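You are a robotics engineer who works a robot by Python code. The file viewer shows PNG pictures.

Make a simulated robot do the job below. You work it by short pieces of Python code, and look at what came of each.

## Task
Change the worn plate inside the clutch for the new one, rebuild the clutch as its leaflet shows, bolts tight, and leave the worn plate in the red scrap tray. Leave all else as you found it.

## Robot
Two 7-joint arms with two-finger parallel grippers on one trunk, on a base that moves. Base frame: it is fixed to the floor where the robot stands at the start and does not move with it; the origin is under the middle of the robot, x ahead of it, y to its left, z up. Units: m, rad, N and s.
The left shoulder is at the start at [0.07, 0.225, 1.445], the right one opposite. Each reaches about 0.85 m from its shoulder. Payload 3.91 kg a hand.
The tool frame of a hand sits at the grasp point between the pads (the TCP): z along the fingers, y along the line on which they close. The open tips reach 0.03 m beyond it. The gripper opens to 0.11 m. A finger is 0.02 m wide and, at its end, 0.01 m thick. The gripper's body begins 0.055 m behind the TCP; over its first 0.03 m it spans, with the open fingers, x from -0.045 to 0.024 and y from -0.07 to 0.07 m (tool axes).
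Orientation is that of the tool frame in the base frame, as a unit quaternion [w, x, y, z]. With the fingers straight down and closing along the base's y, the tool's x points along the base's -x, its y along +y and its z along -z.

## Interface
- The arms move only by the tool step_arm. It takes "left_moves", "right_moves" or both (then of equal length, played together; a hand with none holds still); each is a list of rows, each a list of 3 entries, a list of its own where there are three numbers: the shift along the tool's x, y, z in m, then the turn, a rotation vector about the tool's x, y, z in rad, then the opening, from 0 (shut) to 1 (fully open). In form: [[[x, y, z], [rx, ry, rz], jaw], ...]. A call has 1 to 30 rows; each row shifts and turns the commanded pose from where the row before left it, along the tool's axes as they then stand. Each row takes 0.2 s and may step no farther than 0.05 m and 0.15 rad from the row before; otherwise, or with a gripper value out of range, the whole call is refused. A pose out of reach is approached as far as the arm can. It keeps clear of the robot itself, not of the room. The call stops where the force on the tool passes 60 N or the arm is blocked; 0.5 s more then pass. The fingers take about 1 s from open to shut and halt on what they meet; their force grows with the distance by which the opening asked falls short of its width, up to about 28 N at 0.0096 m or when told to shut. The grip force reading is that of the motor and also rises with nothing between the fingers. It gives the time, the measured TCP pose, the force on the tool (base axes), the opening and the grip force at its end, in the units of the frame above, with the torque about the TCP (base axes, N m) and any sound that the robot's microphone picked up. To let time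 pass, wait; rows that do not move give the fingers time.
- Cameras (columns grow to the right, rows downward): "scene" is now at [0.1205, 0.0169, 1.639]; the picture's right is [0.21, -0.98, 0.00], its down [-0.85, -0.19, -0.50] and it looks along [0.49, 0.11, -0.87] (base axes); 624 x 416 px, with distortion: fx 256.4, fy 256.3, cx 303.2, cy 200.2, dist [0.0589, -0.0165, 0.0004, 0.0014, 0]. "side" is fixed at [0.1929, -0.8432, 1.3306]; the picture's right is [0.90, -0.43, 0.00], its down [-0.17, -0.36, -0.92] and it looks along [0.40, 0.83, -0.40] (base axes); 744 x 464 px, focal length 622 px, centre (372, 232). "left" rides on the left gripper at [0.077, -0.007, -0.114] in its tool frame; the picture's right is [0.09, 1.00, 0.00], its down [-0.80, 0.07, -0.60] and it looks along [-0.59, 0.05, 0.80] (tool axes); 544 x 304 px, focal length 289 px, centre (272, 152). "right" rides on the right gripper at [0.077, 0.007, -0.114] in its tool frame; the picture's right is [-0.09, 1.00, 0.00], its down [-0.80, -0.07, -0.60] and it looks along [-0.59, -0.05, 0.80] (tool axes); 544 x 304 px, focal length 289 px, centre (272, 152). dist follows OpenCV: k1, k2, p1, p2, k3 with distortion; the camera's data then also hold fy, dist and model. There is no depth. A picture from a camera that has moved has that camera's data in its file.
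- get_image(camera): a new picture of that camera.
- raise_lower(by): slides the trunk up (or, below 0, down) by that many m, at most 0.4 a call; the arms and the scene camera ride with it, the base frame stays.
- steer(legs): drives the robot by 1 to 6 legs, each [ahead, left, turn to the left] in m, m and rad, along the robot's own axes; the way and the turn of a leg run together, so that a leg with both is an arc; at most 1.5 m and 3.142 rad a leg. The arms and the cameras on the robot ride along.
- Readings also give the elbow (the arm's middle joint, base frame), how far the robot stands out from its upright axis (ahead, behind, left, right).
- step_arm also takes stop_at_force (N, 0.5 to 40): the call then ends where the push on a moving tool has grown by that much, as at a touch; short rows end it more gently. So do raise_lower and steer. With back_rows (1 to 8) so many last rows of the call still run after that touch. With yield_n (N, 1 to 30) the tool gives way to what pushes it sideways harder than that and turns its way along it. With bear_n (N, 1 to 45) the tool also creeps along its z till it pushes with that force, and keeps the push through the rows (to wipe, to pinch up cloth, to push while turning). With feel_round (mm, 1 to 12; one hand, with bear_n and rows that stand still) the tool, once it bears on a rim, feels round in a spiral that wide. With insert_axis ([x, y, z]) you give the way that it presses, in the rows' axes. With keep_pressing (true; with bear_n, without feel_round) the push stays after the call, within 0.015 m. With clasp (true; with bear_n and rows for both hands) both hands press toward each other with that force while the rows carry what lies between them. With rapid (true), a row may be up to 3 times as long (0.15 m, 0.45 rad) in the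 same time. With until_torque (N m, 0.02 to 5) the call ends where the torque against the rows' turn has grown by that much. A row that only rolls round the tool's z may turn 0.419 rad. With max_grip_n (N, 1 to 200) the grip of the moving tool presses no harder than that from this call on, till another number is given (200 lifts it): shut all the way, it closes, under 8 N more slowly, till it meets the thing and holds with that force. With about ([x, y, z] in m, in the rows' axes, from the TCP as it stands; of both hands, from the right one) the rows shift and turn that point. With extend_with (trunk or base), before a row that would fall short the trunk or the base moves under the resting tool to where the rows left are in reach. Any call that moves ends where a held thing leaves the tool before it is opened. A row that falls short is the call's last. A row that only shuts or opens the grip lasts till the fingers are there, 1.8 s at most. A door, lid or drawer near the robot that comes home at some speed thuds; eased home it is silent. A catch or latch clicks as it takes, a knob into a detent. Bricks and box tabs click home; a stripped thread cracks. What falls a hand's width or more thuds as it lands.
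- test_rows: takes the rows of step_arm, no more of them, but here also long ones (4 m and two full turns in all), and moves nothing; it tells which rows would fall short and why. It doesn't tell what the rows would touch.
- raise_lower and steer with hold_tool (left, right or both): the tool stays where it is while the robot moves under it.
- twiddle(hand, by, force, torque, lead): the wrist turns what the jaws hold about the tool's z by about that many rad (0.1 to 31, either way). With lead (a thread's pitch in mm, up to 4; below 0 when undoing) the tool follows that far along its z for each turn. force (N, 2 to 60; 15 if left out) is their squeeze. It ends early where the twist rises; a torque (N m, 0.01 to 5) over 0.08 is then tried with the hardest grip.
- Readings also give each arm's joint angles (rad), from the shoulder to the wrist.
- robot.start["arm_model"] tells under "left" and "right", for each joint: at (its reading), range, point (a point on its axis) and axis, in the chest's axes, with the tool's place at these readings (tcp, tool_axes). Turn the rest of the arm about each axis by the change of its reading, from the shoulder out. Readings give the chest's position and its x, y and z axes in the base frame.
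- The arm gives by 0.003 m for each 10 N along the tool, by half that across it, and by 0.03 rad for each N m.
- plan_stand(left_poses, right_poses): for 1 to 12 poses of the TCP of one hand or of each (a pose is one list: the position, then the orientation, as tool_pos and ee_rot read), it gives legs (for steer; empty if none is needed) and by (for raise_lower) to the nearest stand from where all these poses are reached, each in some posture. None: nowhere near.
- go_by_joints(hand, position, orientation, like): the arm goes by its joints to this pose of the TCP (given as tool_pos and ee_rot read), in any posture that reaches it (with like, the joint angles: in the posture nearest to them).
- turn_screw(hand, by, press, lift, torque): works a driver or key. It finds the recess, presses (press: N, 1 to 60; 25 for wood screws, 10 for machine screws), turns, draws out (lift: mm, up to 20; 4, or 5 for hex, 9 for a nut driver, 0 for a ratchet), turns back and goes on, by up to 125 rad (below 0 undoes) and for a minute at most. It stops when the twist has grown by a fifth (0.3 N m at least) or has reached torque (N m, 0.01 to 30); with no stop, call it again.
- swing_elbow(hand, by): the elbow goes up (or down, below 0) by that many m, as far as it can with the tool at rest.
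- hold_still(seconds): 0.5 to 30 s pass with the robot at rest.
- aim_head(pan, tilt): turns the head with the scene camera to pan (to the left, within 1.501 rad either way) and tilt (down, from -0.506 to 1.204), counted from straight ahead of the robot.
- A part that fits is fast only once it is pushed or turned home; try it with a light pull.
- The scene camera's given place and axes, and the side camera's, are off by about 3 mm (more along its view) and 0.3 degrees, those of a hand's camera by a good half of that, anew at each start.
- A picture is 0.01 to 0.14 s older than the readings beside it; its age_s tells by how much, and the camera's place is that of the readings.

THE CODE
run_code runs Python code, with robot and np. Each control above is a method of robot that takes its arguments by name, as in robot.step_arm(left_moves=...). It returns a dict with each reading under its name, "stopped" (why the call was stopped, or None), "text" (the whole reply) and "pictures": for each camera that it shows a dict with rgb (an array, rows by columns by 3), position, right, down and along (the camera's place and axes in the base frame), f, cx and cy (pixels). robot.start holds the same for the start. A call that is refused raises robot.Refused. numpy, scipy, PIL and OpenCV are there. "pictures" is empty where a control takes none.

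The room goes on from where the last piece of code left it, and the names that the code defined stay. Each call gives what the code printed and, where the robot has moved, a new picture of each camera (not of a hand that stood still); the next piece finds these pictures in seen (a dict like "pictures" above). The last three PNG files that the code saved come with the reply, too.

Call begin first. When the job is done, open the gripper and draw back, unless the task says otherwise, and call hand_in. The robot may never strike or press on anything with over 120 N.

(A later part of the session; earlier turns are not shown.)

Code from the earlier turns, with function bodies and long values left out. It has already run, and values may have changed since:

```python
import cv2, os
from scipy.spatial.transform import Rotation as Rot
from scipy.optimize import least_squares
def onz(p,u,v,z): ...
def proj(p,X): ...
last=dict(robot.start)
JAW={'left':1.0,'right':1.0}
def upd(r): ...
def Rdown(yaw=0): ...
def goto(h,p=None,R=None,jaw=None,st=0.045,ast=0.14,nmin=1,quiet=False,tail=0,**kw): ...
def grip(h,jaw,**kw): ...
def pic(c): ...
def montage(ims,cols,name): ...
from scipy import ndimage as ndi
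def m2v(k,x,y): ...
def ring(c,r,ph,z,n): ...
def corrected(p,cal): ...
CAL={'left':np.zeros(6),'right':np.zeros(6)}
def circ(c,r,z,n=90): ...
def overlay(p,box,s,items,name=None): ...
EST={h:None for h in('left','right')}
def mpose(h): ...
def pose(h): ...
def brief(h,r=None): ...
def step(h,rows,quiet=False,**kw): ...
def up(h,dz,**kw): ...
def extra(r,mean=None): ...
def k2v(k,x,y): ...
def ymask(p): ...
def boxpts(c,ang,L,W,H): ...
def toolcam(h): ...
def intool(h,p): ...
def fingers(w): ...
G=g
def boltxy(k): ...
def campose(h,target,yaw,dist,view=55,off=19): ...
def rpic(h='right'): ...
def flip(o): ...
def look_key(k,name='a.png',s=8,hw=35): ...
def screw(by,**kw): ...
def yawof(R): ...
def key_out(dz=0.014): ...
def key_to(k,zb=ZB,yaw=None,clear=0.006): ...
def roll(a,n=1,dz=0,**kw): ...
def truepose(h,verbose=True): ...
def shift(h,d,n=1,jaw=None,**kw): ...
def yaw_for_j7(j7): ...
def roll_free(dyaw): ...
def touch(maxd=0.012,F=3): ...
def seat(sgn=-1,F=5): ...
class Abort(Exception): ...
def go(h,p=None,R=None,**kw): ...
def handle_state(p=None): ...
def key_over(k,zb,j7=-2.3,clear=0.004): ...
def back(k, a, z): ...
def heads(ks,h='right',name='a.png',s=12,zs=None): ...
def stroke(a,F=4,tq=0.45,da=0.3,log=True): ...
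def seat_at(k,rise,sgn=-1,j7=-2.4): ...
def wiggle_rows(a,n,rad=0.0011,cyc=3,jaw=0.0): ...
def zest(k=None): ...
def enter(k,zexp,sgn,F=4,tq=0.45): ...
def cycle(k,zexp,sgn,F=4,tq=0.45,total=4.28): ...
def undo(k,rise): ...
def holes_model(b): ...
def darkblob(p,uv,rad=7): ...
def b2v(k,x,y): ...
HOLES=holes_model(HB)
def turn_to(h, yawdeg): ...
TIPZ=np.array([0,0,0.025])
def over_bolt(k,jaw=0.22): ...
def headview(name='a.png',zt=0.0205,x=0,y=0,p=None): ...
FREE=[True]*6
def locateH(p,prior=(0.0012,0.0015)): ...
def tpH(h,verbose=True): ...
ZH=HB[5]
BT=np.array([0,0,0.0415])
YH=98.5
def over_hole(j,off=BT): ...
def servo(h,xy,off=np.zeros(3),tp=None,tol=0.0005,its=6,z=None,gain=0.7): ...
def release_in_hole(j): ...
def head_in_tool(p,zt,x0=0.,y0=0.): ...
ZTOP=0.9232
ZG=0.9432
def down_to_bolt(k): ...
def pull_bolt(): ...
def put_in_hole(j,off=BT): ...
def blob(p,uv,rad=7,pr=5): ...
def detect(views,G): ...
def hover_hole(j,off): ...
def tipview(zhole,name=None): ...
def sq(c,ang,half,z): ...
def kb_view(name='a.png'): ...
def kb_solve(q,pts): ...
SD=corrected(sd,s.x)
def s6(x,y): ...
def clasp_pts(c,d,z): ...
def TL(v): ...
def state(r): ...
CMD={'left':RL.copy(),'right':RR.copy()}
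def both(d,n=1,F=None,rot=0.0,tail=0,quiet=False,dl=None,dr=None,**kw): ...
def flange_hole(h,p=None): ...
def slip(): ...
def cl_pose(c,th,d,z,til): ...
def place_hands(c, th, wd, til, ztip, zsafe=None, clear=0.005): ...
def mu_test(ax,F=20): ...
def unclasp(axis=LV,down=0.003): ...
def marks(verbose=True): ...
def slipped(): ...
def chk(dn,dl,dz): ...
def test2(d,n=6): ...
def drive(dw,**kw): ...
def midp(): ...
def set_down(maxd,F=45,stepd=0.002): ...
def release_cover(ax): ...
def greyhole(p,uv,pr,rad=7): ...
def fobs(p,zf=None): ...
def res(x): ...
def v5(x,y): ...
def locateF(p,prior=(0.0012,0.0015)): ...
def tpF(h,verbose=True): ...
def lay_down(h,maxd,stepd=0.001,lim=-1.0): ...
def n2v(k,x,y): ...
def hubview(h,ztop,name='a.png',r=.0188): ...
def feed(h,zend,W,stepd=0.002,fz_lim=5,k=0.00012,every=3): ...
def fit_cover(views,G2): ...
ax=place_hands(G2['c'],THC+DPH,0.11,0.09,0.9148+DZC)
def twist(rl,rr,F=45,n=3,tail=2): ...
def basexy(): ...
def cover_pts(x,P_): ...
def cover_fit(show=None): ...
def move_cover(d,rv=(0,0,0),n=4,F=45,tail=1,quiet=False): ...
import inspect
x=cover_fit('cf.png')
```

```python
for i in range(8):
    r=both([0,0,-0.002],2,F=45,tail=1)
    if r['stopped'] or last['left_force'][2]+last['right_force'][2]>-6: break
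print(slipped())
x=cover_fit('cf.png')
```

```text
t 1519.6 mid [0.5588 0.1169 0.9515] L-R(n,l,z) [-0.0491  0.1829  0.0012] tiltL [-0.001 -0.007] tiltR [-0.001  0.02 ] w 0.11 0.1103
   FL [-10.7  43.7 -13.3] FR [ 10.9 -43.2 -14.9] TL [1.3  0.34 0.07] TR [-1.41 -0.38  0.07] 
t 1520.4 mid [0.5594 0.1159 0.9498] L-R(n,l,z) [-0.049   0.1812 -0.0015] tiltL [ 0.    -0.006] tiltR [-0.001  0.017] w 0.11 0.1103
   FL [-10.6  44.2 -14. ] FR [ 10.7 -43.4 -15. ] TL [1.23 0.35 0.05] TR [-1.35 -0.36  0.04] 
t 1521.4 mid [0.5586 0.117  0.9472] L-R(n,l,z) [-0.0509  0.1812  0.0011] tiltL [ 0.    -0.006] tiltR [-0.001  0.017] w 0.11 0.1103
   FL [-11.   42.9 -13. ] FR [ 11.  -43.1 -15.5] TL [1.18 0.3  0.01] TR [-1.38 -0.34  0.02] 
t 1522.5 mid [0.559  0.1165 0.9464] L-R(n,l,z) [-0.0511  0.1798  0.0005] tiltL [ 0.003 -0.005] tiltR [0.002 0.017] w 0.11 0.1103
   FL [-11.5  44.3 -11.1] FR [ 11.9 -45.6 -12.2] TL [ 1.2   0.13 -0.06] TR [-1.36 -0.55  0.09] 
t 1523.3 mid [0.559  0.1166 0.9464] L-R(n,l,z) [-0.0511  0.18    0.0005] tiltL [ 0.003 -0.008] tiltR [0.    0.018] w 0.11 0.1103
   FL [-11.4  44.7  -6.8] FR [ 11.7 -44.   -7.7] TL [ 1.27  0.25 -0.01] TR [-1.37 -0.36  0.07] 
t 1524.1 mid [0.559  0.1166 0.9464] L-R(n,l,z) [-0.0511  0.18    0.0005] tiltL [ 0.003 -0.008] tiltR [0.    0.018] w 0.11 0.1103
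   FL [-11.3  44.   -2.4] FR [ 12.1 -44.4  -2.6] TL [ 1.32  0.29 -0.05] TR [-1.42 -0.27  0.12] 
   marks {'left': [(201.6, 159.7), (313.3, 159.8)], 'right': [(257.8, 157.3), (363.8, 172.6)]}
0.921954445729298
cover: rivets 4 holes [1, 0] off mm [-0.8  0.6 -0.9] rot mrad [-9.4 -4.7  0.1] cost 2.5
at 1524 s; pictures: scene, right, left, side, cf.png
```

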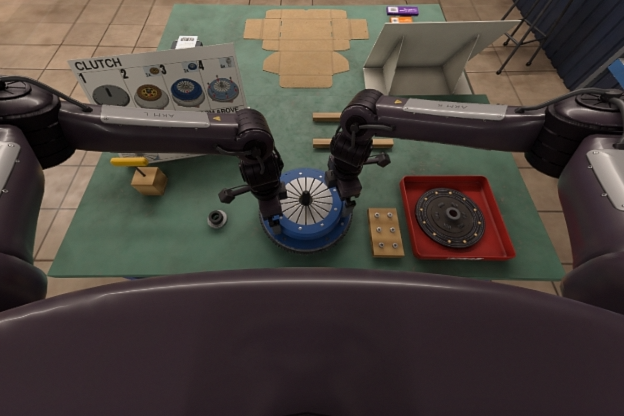

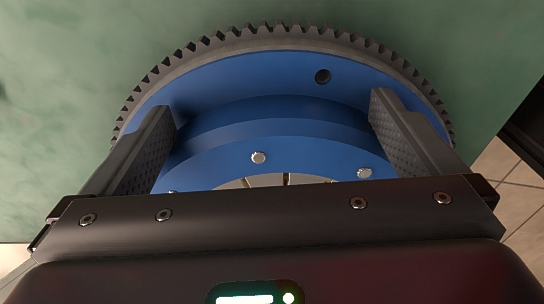

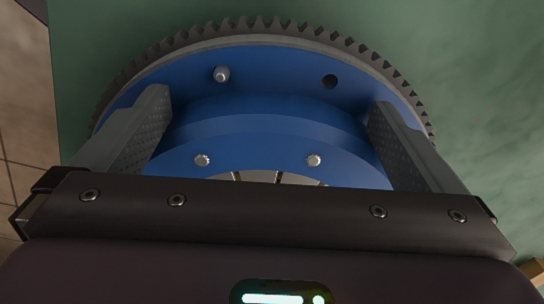

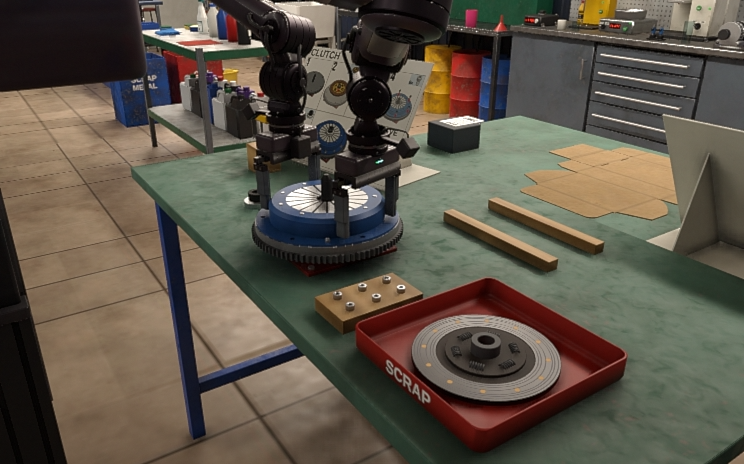

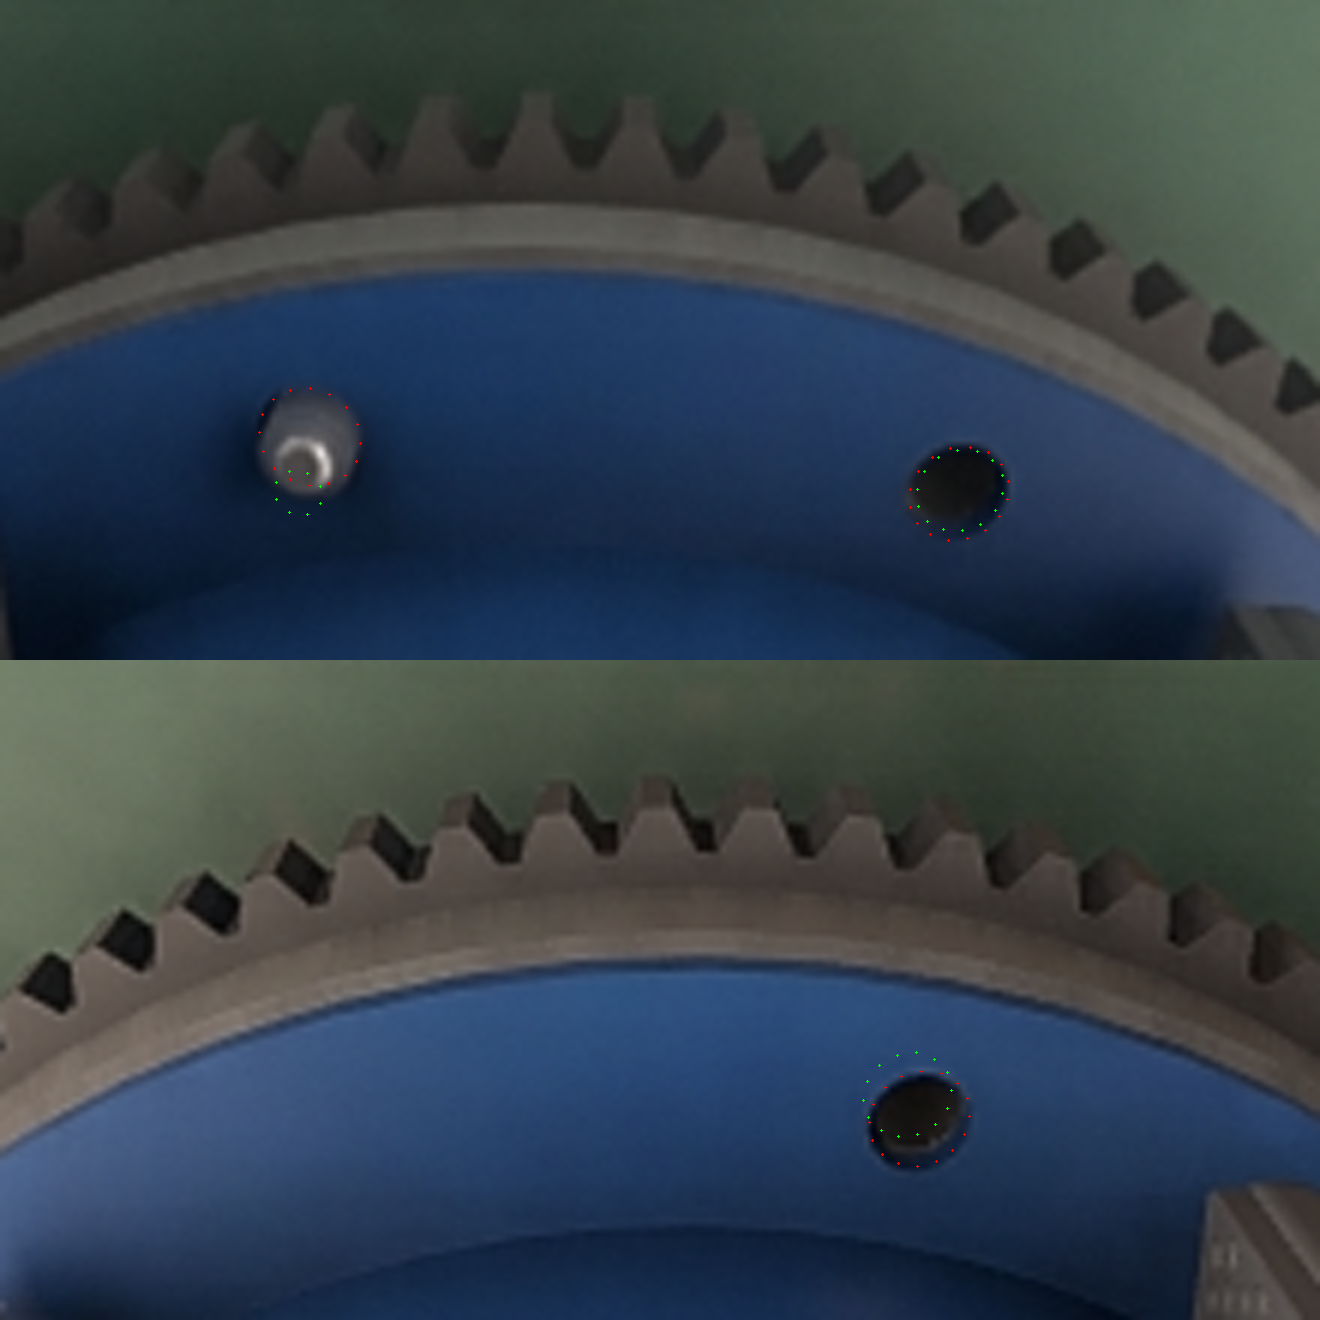

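```python
both([0,0,-0.001],1,F=45,tail=1)
release_cover(ax)
vs0=[rpic('left'),rpic('right')]
both([0,0,0.05],5)
vs0+=[rpic('left'),rpic('right')]
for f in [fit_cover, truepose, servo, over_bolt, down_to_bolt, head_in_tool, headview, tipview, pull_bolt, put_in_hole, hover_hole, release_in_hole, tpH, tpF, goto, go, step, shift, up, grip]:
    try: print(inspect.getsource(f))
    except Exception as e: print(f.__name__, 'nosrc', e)
```

```text
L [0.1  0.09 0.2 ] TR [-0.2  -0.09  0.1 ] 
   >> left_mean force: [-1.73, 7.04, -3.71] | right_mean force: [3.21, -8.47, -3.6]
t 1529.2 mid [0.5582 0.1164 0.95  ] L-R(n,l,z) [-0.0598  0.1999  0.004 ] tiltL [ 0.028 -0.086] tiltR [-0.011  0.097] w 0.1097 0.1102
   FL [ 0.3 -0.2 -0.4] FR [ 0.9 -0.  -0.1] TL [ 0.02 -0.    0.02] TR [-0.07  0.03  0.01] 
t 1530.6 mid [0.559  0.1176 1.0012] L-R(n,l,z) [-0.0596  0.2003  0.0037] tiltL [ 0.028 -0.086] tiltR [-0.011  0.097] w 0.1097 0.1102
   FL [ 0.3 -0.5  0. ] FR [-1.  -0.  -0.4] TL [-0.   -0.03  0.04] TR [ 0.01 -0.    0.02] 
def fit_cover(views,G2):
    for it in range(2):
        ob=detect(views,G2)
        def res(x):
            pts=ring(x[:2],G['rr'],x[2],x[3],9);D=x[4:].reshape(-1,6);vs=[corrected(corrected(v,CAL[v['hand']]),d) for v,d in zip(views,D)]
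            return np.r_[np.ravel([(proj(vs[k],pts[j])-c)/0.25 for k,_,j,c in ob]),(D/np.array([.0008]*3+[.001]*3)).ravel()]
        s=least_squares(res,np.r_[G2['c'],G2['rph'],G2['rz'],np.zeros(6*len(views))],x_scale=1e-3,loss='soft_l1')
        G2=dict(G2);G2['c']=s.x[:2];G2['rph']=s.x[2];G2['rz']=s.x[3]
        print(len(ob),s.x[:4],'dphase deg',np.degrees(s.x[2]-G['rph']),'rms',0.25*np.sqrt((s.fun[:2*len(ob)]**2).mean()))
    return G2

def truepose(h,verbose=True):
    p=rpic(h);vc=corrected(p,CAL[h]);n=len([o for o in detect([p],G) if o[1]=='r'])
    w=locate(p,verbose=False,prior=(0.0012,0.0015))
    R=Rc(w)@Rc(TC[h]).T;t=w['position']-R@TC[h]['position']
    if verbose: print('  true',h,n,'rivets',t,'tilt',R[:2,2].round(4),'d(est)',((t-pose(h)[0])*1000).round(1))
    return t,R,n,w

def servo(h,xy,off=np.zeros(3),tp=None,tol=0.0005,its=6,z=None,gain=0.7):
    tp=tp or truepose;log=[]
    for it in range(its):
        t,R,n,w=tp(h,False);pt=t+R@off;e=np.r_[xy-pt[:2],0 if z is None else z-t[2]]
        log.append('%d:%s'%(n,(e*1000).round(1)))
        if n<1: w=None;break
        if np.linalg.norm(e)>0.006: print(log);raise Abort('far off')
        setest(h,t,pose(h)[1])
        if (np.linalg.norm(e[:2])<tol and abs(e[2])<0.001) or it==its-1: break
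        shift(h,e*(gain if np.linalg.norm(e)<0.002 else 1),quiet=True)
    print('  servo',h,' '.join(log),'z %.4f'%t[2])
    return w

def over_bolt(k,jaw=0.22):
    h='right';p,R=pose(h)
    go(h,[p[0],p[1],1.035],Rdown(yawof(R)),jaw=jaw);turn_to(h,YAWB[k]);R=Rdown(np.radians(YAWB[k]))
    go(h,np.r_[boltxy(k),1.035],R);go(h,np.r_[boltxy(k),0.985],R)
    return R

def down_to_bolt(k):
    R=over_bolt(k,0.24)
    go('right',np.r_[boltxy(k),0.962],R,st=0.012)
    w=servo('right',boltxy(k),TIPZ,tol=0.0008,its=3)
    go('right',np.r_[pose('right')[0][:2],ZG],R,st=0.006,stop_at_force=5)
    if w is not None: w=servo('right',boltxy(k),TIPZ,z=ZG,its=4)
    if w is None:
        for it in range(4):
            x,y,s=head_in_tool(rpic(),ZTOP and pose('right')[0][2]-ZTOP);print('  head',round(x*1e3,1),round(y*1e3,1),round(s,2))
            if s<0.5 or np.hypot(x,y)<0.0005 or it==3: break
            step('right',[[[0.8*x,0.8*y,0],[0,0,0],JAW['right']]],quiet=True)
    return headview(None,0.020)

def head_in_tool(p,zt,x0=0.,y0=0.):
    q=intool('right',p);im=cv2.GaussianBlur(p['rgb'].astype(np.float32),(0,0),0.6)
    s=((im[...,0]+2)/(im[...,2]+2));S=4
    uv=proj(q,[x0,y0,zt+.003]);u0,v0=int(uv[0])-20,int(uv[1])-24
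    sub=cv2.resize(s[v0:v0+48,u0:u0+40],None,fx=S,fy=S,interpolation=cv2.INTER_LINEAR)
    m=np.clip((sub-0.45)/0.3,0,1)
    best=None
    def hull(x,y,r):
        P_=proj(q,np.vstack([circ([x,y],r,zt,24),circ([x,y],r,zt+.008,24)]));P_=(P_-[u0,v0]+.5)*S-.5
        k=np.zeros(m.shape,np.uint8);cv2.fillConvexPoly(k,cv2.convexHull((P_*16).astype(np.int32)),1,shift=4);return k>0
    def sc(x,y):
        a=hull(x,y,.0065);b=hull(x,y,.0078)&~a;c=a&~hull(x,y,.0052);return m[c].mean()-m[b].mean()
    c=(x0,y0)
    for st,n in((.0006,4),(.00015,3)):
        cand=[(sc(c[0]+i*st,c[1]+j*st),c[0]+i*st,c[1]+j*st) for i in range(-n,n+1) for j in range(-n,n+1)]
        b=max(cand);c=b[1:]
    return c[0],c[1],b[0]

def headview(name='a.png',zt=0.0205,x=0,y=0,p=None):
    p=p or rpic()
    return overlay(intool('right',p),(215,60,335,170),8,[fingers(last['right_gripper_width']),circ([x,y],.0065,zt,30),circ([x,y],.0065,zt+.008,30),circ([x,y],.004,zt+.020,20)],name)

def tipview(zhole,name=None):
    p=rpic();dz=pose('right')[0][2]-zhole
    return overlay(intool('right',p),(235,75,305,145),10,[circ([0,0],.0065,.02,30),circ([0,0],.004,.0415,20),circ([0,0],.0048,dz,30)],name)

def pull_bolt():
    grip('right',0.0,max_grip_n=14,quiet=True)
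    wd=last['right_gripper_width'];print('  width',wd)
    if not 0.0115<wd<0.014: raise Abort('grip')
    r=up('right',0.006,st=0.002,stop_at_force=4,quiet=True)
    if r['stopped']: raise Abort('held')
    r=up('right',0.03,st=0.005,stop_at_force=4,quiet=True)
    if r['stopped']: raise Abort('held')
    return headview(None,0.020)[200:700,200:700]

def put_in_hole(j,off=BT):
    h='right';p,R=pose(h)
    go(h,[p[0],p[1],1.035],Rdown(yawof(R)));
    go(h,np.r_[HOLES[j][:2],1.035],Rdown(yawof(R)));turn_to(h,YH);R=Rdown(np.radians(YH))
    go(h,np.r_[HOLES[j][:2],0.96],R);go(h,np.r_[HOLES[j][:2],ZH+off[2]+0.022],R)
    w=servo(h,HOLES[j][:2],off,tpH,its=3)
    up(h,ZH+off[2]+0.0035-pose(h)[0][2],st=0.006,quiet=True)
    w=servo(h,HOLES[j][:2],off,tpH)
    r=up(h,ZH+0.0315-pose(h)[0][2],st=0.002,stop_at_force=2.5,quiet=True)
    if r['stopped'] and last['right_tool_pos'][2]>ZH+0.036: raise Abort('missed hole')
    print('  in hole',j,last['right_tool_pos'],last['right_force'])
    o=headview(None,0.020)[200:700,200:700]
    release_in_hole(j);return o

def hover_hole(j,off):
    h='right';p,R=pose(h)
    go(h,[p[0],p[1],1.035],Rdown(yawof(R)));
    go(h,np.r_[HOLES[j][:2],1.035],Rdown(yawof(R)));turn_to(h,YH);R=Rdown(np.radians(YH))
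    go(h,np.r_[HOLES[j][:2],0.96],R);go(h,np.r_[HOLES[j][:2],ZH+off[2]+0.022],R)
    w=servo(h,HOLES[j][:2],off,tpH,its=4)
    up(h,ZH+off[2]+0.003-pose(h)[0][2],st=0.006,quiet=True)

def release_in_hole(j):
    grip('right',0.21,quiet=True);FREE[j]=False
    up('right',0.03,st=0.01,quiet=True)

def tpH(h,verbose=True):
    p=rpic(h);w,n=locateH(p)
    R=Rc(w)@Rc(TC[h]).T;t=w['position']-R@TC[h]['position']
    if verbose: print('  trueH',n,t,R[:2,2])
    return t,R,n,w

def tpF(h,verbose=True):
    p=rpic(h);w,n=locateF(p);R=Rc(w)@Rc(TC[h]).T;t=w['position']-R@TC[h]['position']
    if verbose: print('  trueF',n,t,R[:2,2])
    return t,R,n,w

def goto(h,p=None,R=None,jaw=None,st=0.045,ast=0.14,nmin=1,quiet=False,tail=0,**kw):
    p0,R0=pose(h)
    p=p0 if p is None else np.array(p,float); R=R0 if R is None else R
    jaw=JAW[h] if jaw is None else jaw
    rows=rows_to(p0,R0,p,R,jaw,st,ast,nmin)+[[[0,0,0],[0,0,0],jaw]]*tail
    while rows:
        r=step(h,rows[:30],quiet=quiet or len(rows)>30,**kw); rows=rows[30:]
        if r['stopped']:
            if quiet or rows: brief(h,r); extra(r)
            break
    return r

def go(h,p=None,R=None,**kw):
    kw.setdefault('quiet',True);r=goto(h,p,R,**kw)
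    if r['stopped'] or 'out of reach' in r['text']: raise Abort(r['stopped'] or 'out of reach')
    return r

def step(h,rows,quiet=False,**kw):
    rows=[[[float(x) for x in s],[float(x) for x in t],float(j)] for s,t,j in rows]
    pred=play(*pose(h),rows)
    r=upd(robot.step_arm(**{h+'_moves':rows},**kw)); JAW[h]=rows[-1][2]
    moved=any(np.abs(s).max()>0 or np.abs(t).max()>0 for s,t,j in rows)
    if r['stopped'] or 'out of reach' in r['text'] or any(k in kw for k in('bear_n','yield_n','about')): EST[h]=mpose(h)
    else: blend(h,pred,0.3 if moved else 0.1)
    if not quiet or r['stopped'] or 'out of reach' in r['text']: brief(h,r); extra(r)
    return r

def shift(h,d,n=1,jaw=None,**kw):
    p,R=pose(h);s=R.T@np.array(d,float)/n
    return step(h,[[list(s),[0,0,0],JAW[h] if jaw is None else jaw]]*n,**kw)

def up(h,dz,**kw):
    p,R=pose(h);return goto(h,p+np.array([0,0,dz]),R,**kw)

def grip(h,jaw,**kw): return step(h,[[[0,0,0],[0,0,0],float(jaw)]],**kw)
at 1531 s; pictures: scene, right, left, side
```

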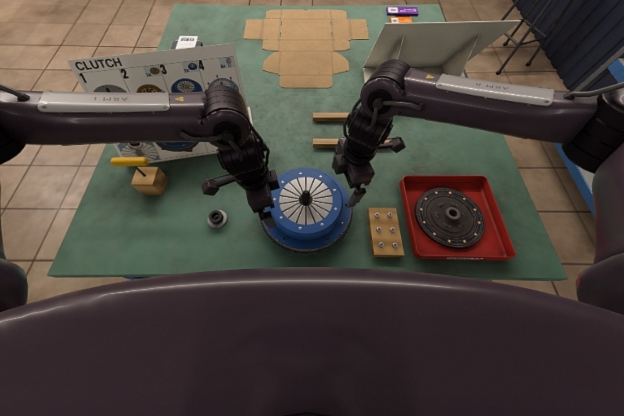

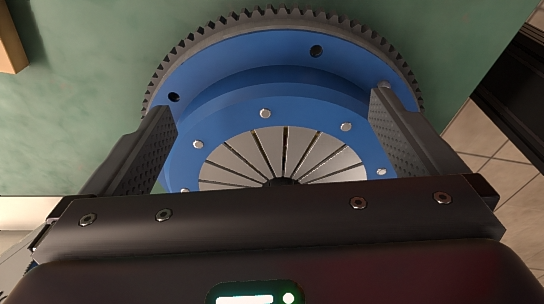

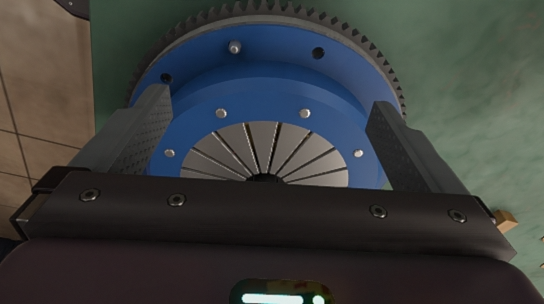

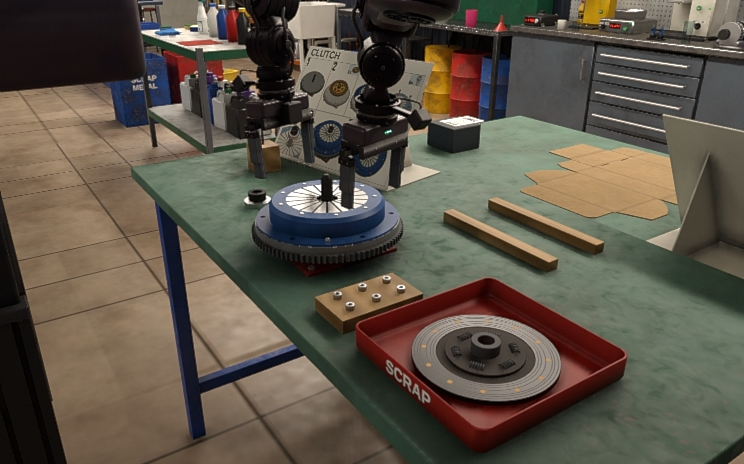

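```python
for h in('left','right'):
    EST[h]=mpose(h);p,R=pose(h);go(h,p+[0,0,0.02],Rdown(yawof(R)))
vs0+=[rpic('left'),rpic('right')]
for h in('left','right'):
    p,R=pose(h);go(h,p+[0,0,0.04],R)
vs0+=[rpic('left'),rpic('right')]
G2=fit_cover(vs0,G);print(G2)
a=robot.start['pictures']['side']['rgb'];b=pic('side')['rgb']
ims=[cv2.resize(x[165:285,235:420],None,fx=7,fy=7,interpolation=cv2.INTER_CUBIC) for x in(a,b)]
from PIL import Image
Image.fromarray(np.vstack(ims)).save('cmp.png')
print(np.degrees(yawof(pose('left')[1])),np.degrees(yawof(pose('right')[1])))
print(last['text'][:1500])
```

```text
30 [0.5595 0.116  1.7214 0.9435] dphase deg 0.20227915664961202 rms 0.0851822032281322
30 [0.5595 0.116  1.7214 0.9435] dphase deg 0.2022791546860139 rms 0.08518220361174444
{'c': array([0.5595, 0.116 ]), 'rr': np.float64(0.08376588524888959), 'rph': np.float64(1.7213792631977516), 'rz': np.float64(0.9434664307929824), 'br': np.float64(0.11394890318739348), 'bph': np.float64(1.7186556939861963), 'bz': np.float64(0.9165350073088586)}
-66.16673070375842 114.51510048144605
time: 1533.9
left_tool_pos: [0.5153, 0.2123, 1.0624]
left_ee_rot: [-0.002, 0.546, 0.838, 0.002]
left_force: [-0.5, 0.0, -0.4]
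left_ft_torque: [-0.01, 0.0, 0.0]
left_gripper_width: 0.1097
left_finger_force: 0.0
left_joint angles: [1.758, 0.532, -1.901, 1.997, -1.295, 0.042, 1.707]
left_elbow: [0.4094, 0.4662, 1.4046]
right_tool_pos: [0.6008, 0.0228, 1.059]
right_ee_rot: [0.0, 0.841, -0.541, 0.002]
right_force: [-0.2, 0.8, -0.2]
right_ft_torque: [0.0, 0.0, 0.01]
right_gripper_width: 0.1102
right_finger_force: 0.0
right_joint angles: [1.667, 0.531, -1.815, 1.77, -1.363, 0.035, 0.958]
right_elbow: [0.5194, -0.2464, 1.381]
right joints allow a turn about the tool's z of: [2.094, -4.189]
trunk travel left (down, up): [-0.857, 0.083]
robot x, y, heading: [0.1282, 0.0555, 0.151]
stands out: [0.53, 0.265, 0.431, 0.43]
chest position: [0.1367, 0.0594, 1.3623]
chest axes: [[0.9885, 0.1509, -0.0045], [-0.1509, 0.9886, 0.0], [0.0044, 0.0006, 1.0]]
head pan, tilt: [-0.002, 1.1]
at 1534 s; pictures: scene, right, left, side, cmp.png
```

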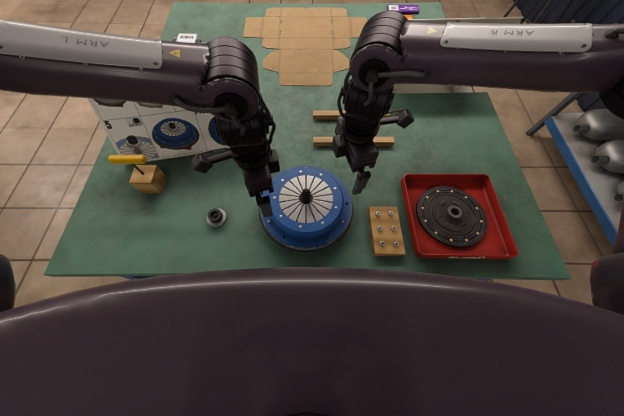

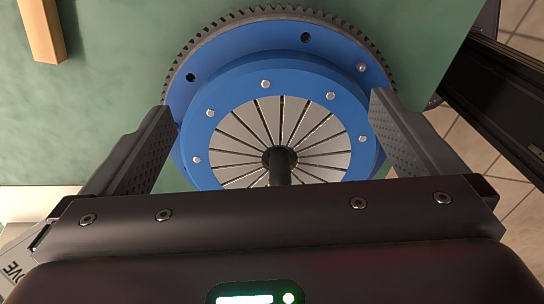

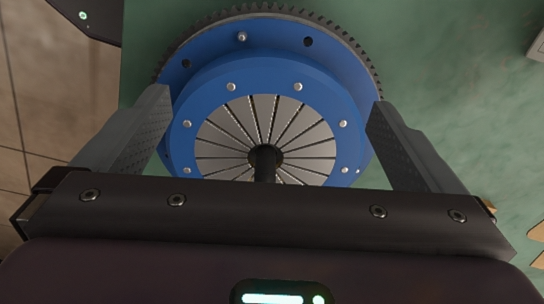

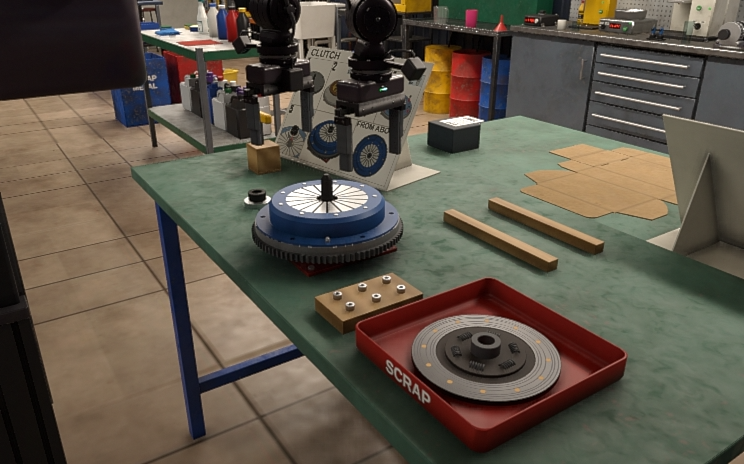

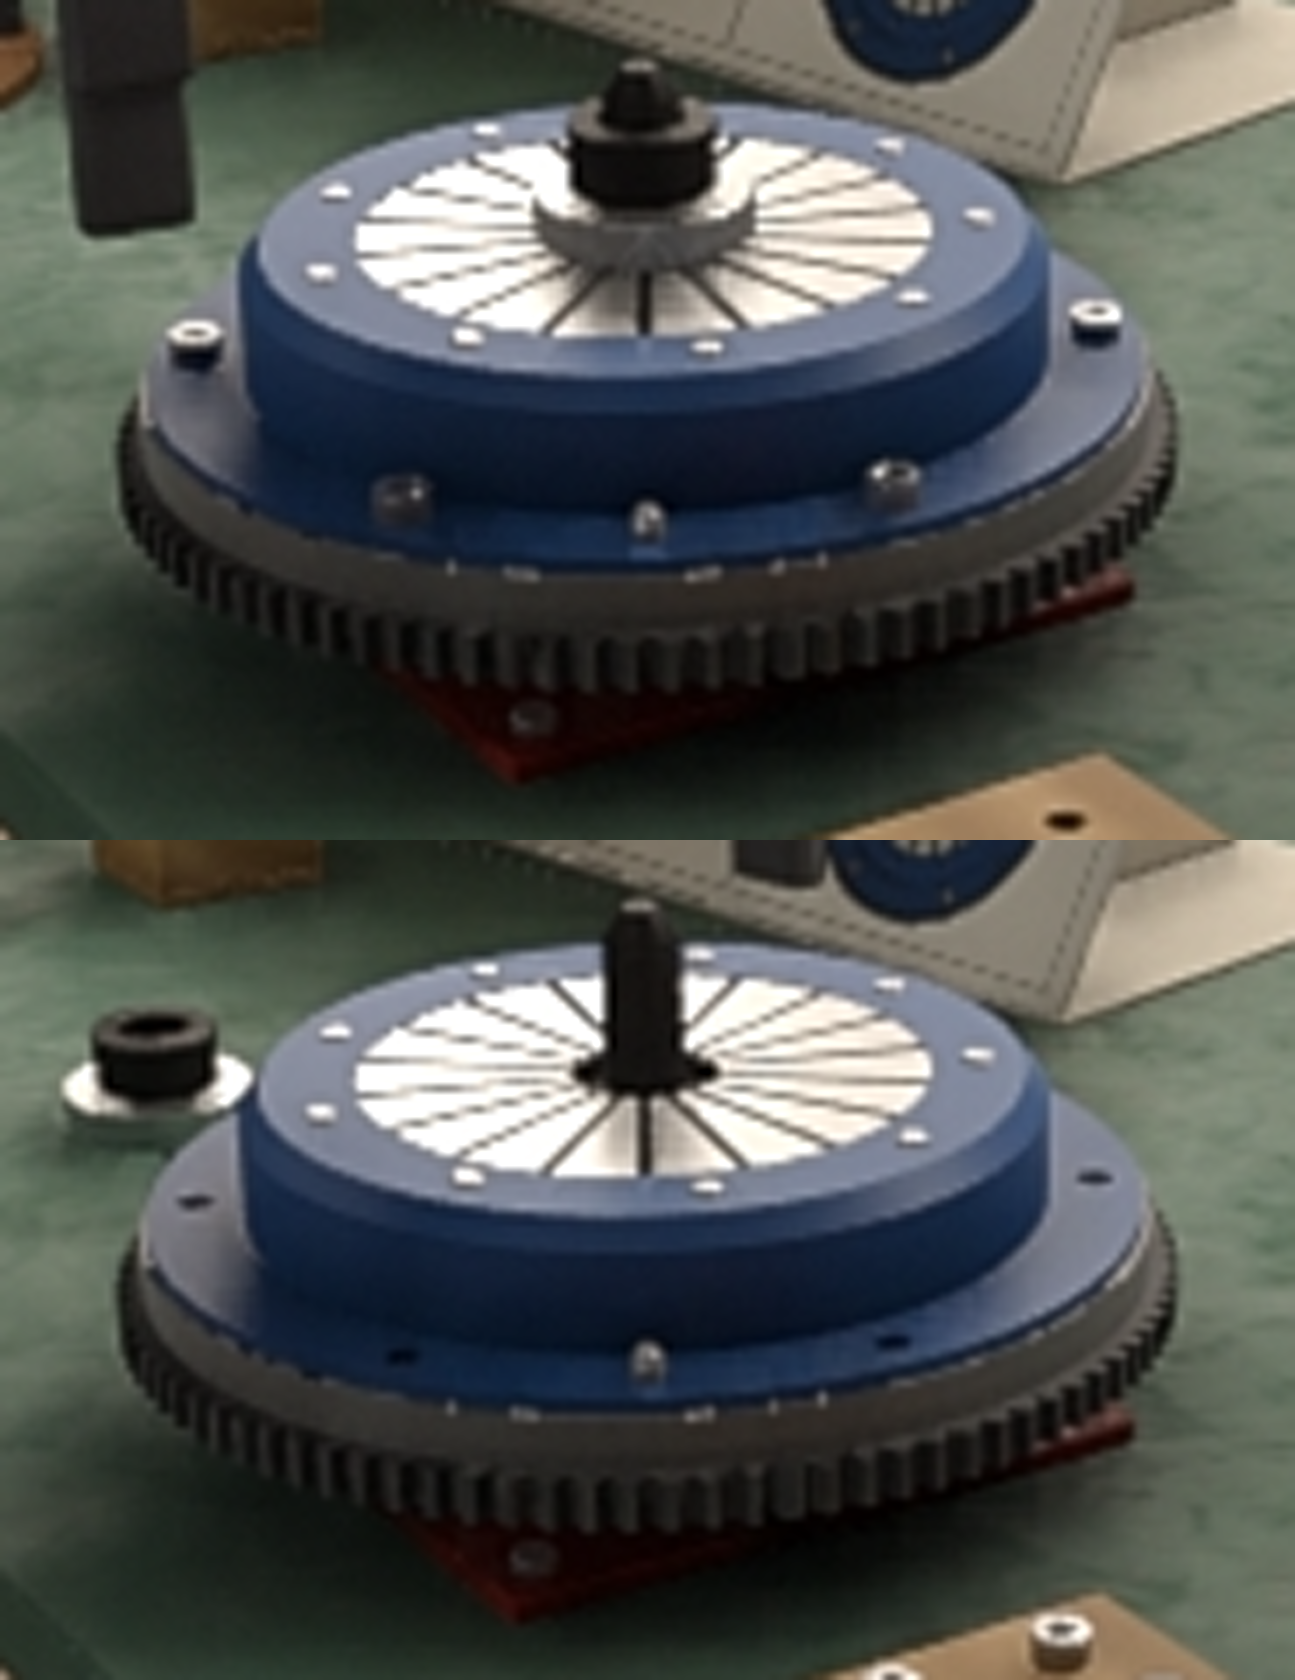

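```python
pts=ring(G['c'],G['rr'],G['rph'],G['rz'],9)
A=a.astype(np.float32);B=np.mean([pic('side')['rgb'].astype(np.float32) for i in range(4)],0)
def cen(im,uv):
    u,v=np.round(uv).astype(int);w=im[v-3:v+4,u-5:u+6,0];w=np.clip(w-np.median(w)-15,0,None)
    ys,xs=np.mgrid[v-3:v+4,u-5:u+6];return np.array([(w*xs).sum(),(w*ys).sum()])/w.sum()
obs=[]
for j,q in enumerate(pts):
    uv=proj(SD,q);ca,cb=cen(A,uv),cen(B,uv);print(j,uv.round(1),ca.round(2),(cb-ca).round(2))
    if np.hypot(*(cb-ca))<0.7: obs.append((j,cb-ca))
def res(x):
    p2=ring(G['c']+x[:2],G['rr'],G['rph']+x[2],G['rz'],9)
    return np.ravel([proj(SD,p2[j])-proj(SD,pts[j])-d for j,d in obs])
s=least_squares(res,np.zeros(3),x_scale=1e-3);print(s.x*1000,s.fun.std())
print(HOLES,ZH,YH,BT,TIPZ,ZG,ZTOP,FREE)
```

```text
0 [304.  183.6] [306.06 185.81] [-0.04  0.03]
1 [282.7 192.3] [284.1  192.58] [-0.01  0.05]
2 [280.7 203.9] [281.18 203.16] [-0.01  0.  ]
3 [301.4 213. ] [302.87 211.29] [-0.    0.03]
4 [335.8 214.3] [335.4  212.06] [-0.17 -0.09]
5 [364.9 207. ] [363.46 206.22] [ 0.09 -0.12]
6 [374.2 195.4] [374.54 195.21] [-0.17 -0.12]
7 [361.4 185.5] [360.22 185.99] [ 0.02 -0.13]
8 [334.3 181. ] [336.25 181.55] [-0.73  0.48]
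[0.0165 0.2416 0.5485] 0.07814257615097643
[[ 0.4842 -0.1031  0.8711]
 [ 0.4894 -0.1387  0.8711]
 [ 0.5286 -0.0965  0.8711]
 [ 0.5339 -0.1321  0.8711]
 [ 0.5731 -0.0899  0.8711]
 [ 0.5783 -0.1255  0.8711]] 0.8711115219713426 98.5 [0.     0.     0.0415] [0.    0.    0.025] 0.9432 0.9232 [False, False, False, False, False, False]
at 1534 s; pictures: none, as the robot has not moved
```

```python
go('left',[0.50,0.42,1.08],Rdown(np.radians(-66)),jaw=0.4)
r=upd(robot.raise_lower(by=0.075))
for h in EST: EST[h]=mpose(h)
print(last['left_tool_pos'],last['right_tool_pos'],last['chest position'])
h='right';p,R=pose(h)
go(h,[p[0],p[1],1.06],Rdown(np.radians(YH)),jaw=0.23)
R=Rdown(np.radians(YH))
go(h,np.r_[HOLES[4][:2],1.035],R);go(h,np.r_[HOLES[4][:2],0.96],R)
v1=rpic(h)
go(h,np.r_[HOLES[4][:2],0.925],R,st=0.012)
v2=rpic(h)
ims=[]
for v in(v1,v2):
    vc=corrected(v,CAL[h])
    ims.append(overlay(vc,(190,0,370,130),6,[np.vstack([circ(X[:2],.0065,ZH+.008,20) for X in HOLES]),np.vstack([circ(X[:2],.0065,ZH,20) for X in HOLES])]))
montage(ims,1,'a.png')
brief(h,last)
```

```text
[0.5001, 0.4193, 1.1526] [0.6016, 0.0242, 1.1346] [0.1366, 0.0612, 1.4363]
right t 1542.6 p [ 0.5738 -0.0904  0.9247] est [ 0.5733 -0.0901  0.9249] tilt [-0.002  0.001] yaw 98.2 F [-1.4, 0.4, 0.5] T [0.02, 0.01, 0.02] w 0.0252 ff 0.2 stop: None
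at 1543 s; pictures: scene, right, left, side, a.png
```

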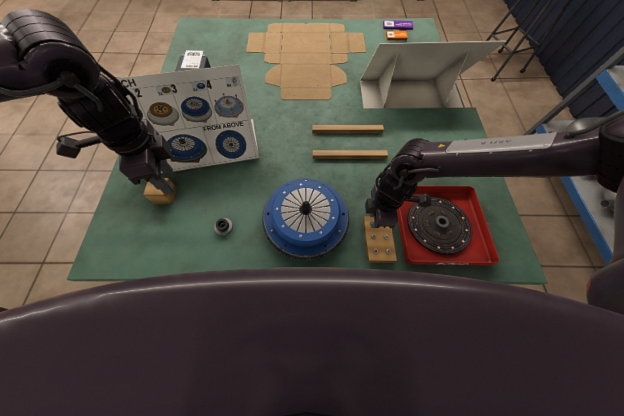

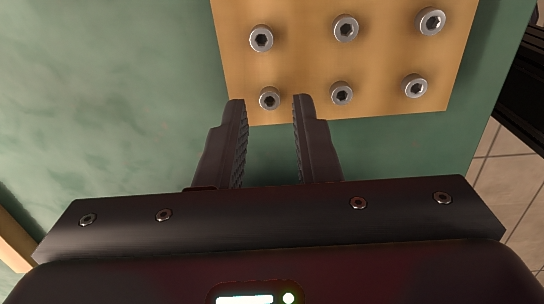

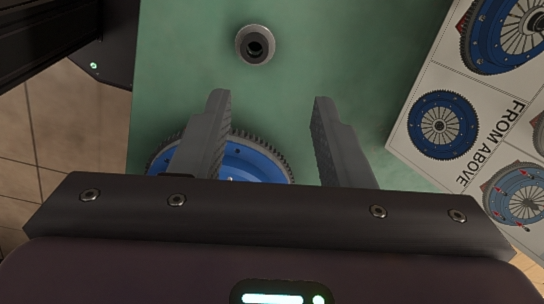

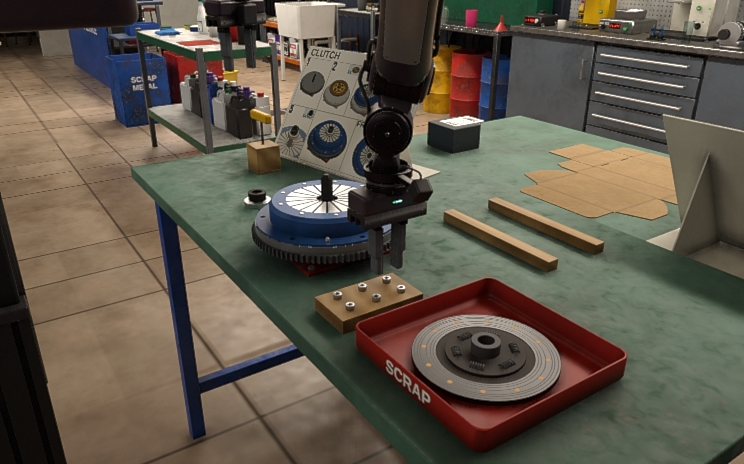

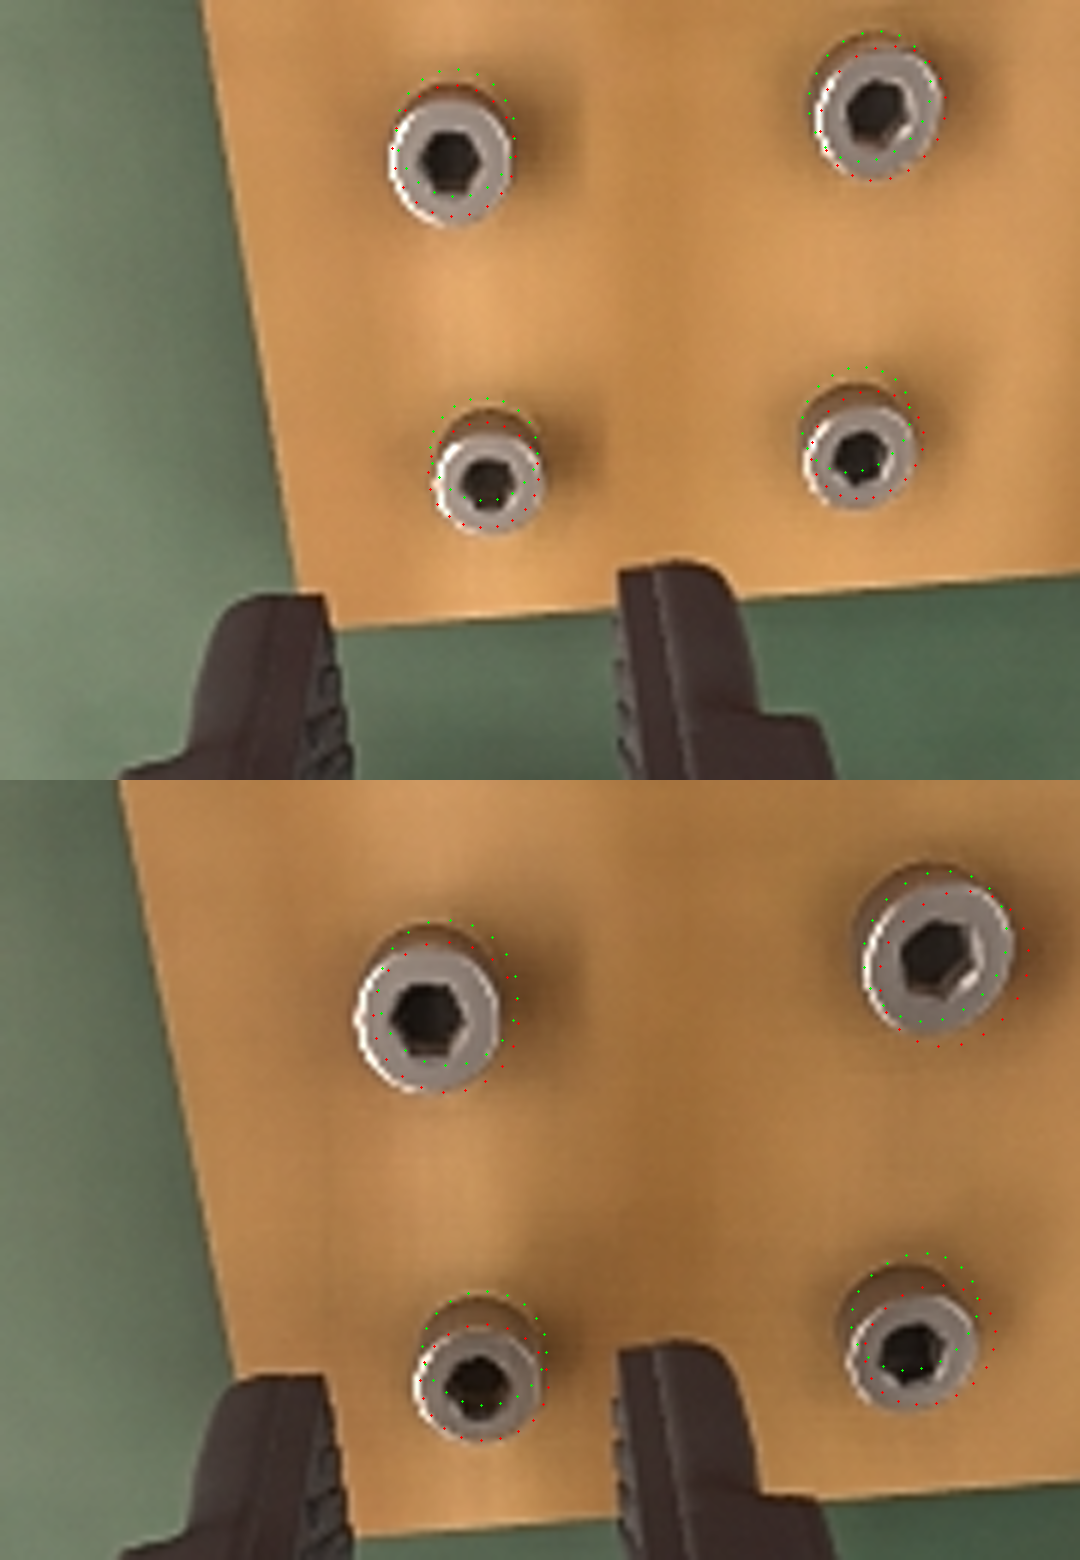

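```python
def sock_px(p,uv,rad=9):
    im=p['rgb'].astype(np.float32).mean(2);S=6;u0,v0=int(uv[0])-14,int(uv[1])-14
    sub=cv2.resize(im[v0:v0+29,u0:u0+29],None,fx=S,fy=S,interpolation=cv2.INTER_CUBIC)
    hi=np.percentile(sub,75);lo=np.percentile(sub,2);m=sub<lo+0.45*(hi-lo)
    lab,n=ndi.label(m);best=None
    for k in range(1,n+1):
        mk=ndi.binary_fill_holes(lab==k);ys,xs=np.nonzero(mk);A=len(ys)/S/S
        if ys.min()==0 or xs.min()==0 or ys.max()==sub.shape[0]-1 or xs.max()==sub.shape[1]-1: continue
        if not 35<A<190: continue
        c=np.array([(xs.mean()+.5)/S-.5+u0,(ys.mean()+.5)/S-.5+v0]);d=np.hypot(*(c-uv))
        if d<rad and (best is None or d<best[0]): best=(d,c,A)
    return None if best is None else best[1:]
def sock_in_tool(zt,h='right',p=None):
    p=p or rpic(h);q=intool(h,p);uv=proj(q,[0,0,zt]);s=sock_px(p,uv)
    if s is None: return None
    X=onz(q,s[0],zt);return X[0],X[1],s[1]
def centre_on_head(ztop,its=4,tol=0.0005):
    h='right';log=[]
    for it in range(its):
        s=sock_in_tool(pose(h)[0][2]-ztop)
        if s is None: print(log);raise Abort('no socket')
        log.append('(%.1f,%.1f,A%d)'%(s[0]*1e3,s[1]*1e3,s[2]))
        if np.hypot(s[0],s[1])<tol or it==its-1: break
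        step(h,[[[0.8*s[0],0.8*s[1],0],[0,0,0],JAW[h]]],quiet=True)
    print('  centre',' '.join(log),'z %.4f'%pose(h)[0][2])
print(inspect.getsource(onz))
centre_on_head(ZH+.008,its=3,tol=0.0008)
r=up('right',ZH+0.0315-pose('right')[0][2],st=0.005,stop_at_force=4)
centre_on_head(ZH+.008)
headview('a.png',0.0235);brief('right',last)
```

```text
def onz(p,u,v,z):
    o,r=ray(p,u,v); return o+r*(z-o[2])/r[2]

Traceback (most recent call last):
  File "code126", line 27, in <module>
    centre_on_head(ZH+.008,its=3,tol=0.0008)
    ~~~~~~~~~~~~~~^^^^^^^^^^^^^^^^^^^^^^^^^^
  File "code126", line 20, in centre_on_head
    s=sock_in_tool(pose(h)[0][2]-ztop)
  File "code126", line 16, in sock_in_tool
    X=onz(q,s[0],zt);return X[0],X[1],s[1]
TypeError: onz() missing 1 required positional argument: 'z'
at 1543 s; pictures: none, as the robot has not moved
```

```python
def sock_in_tool(zt,h='right',p=None):
    p=p or rpic(h);q=intool(h,p);uv=proj(q,[0,0,zt]);s=sock_px(p,uv)
    if s is None: return None
    X=onz(q,*s[0],zt);return X[0],X[1],s[1]
centre_on_head(ZH+.008,its=3,tol=0.0008)
r=up('right',ZH+0.0315-pose('right')[0][2],st=0.005,stop_at_force=4)
centre_on_head(ZH+.008)
headview('a.png',0.0235);brief('right',last)
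```

```text
centre (-1.0,-0.3,A81) (-0.7,-0.5,A87) (0.4,-0.6,A81) z 0.9244
right t 1546.0 p [ 0.5719 -0.0877  0.9018] est [ 0.573  -0.0887  0.9024] tilt [-0.003 -0.   ] yaw 98.2 F [0.1, 0.6, 0.1] T [0.0, -0.02, 0.02] w 0.0252 ff 0.1 stop: None
  centre (0.3,-0.2,A97) z 0.9024
right t 1546.0 p [ 0.5719 -0.0877  0.9018] est [ 0.573  -0.0887  0.9024] tilt [-0.003 -0.   ] yaw 98.2 F [0.1, 0.6, 0.1] T [0.0, -0.02, 0.02] w 0.0252 ff 0.1 stop: None
at 1546 s; pictures: scene, right, side, a.png
```

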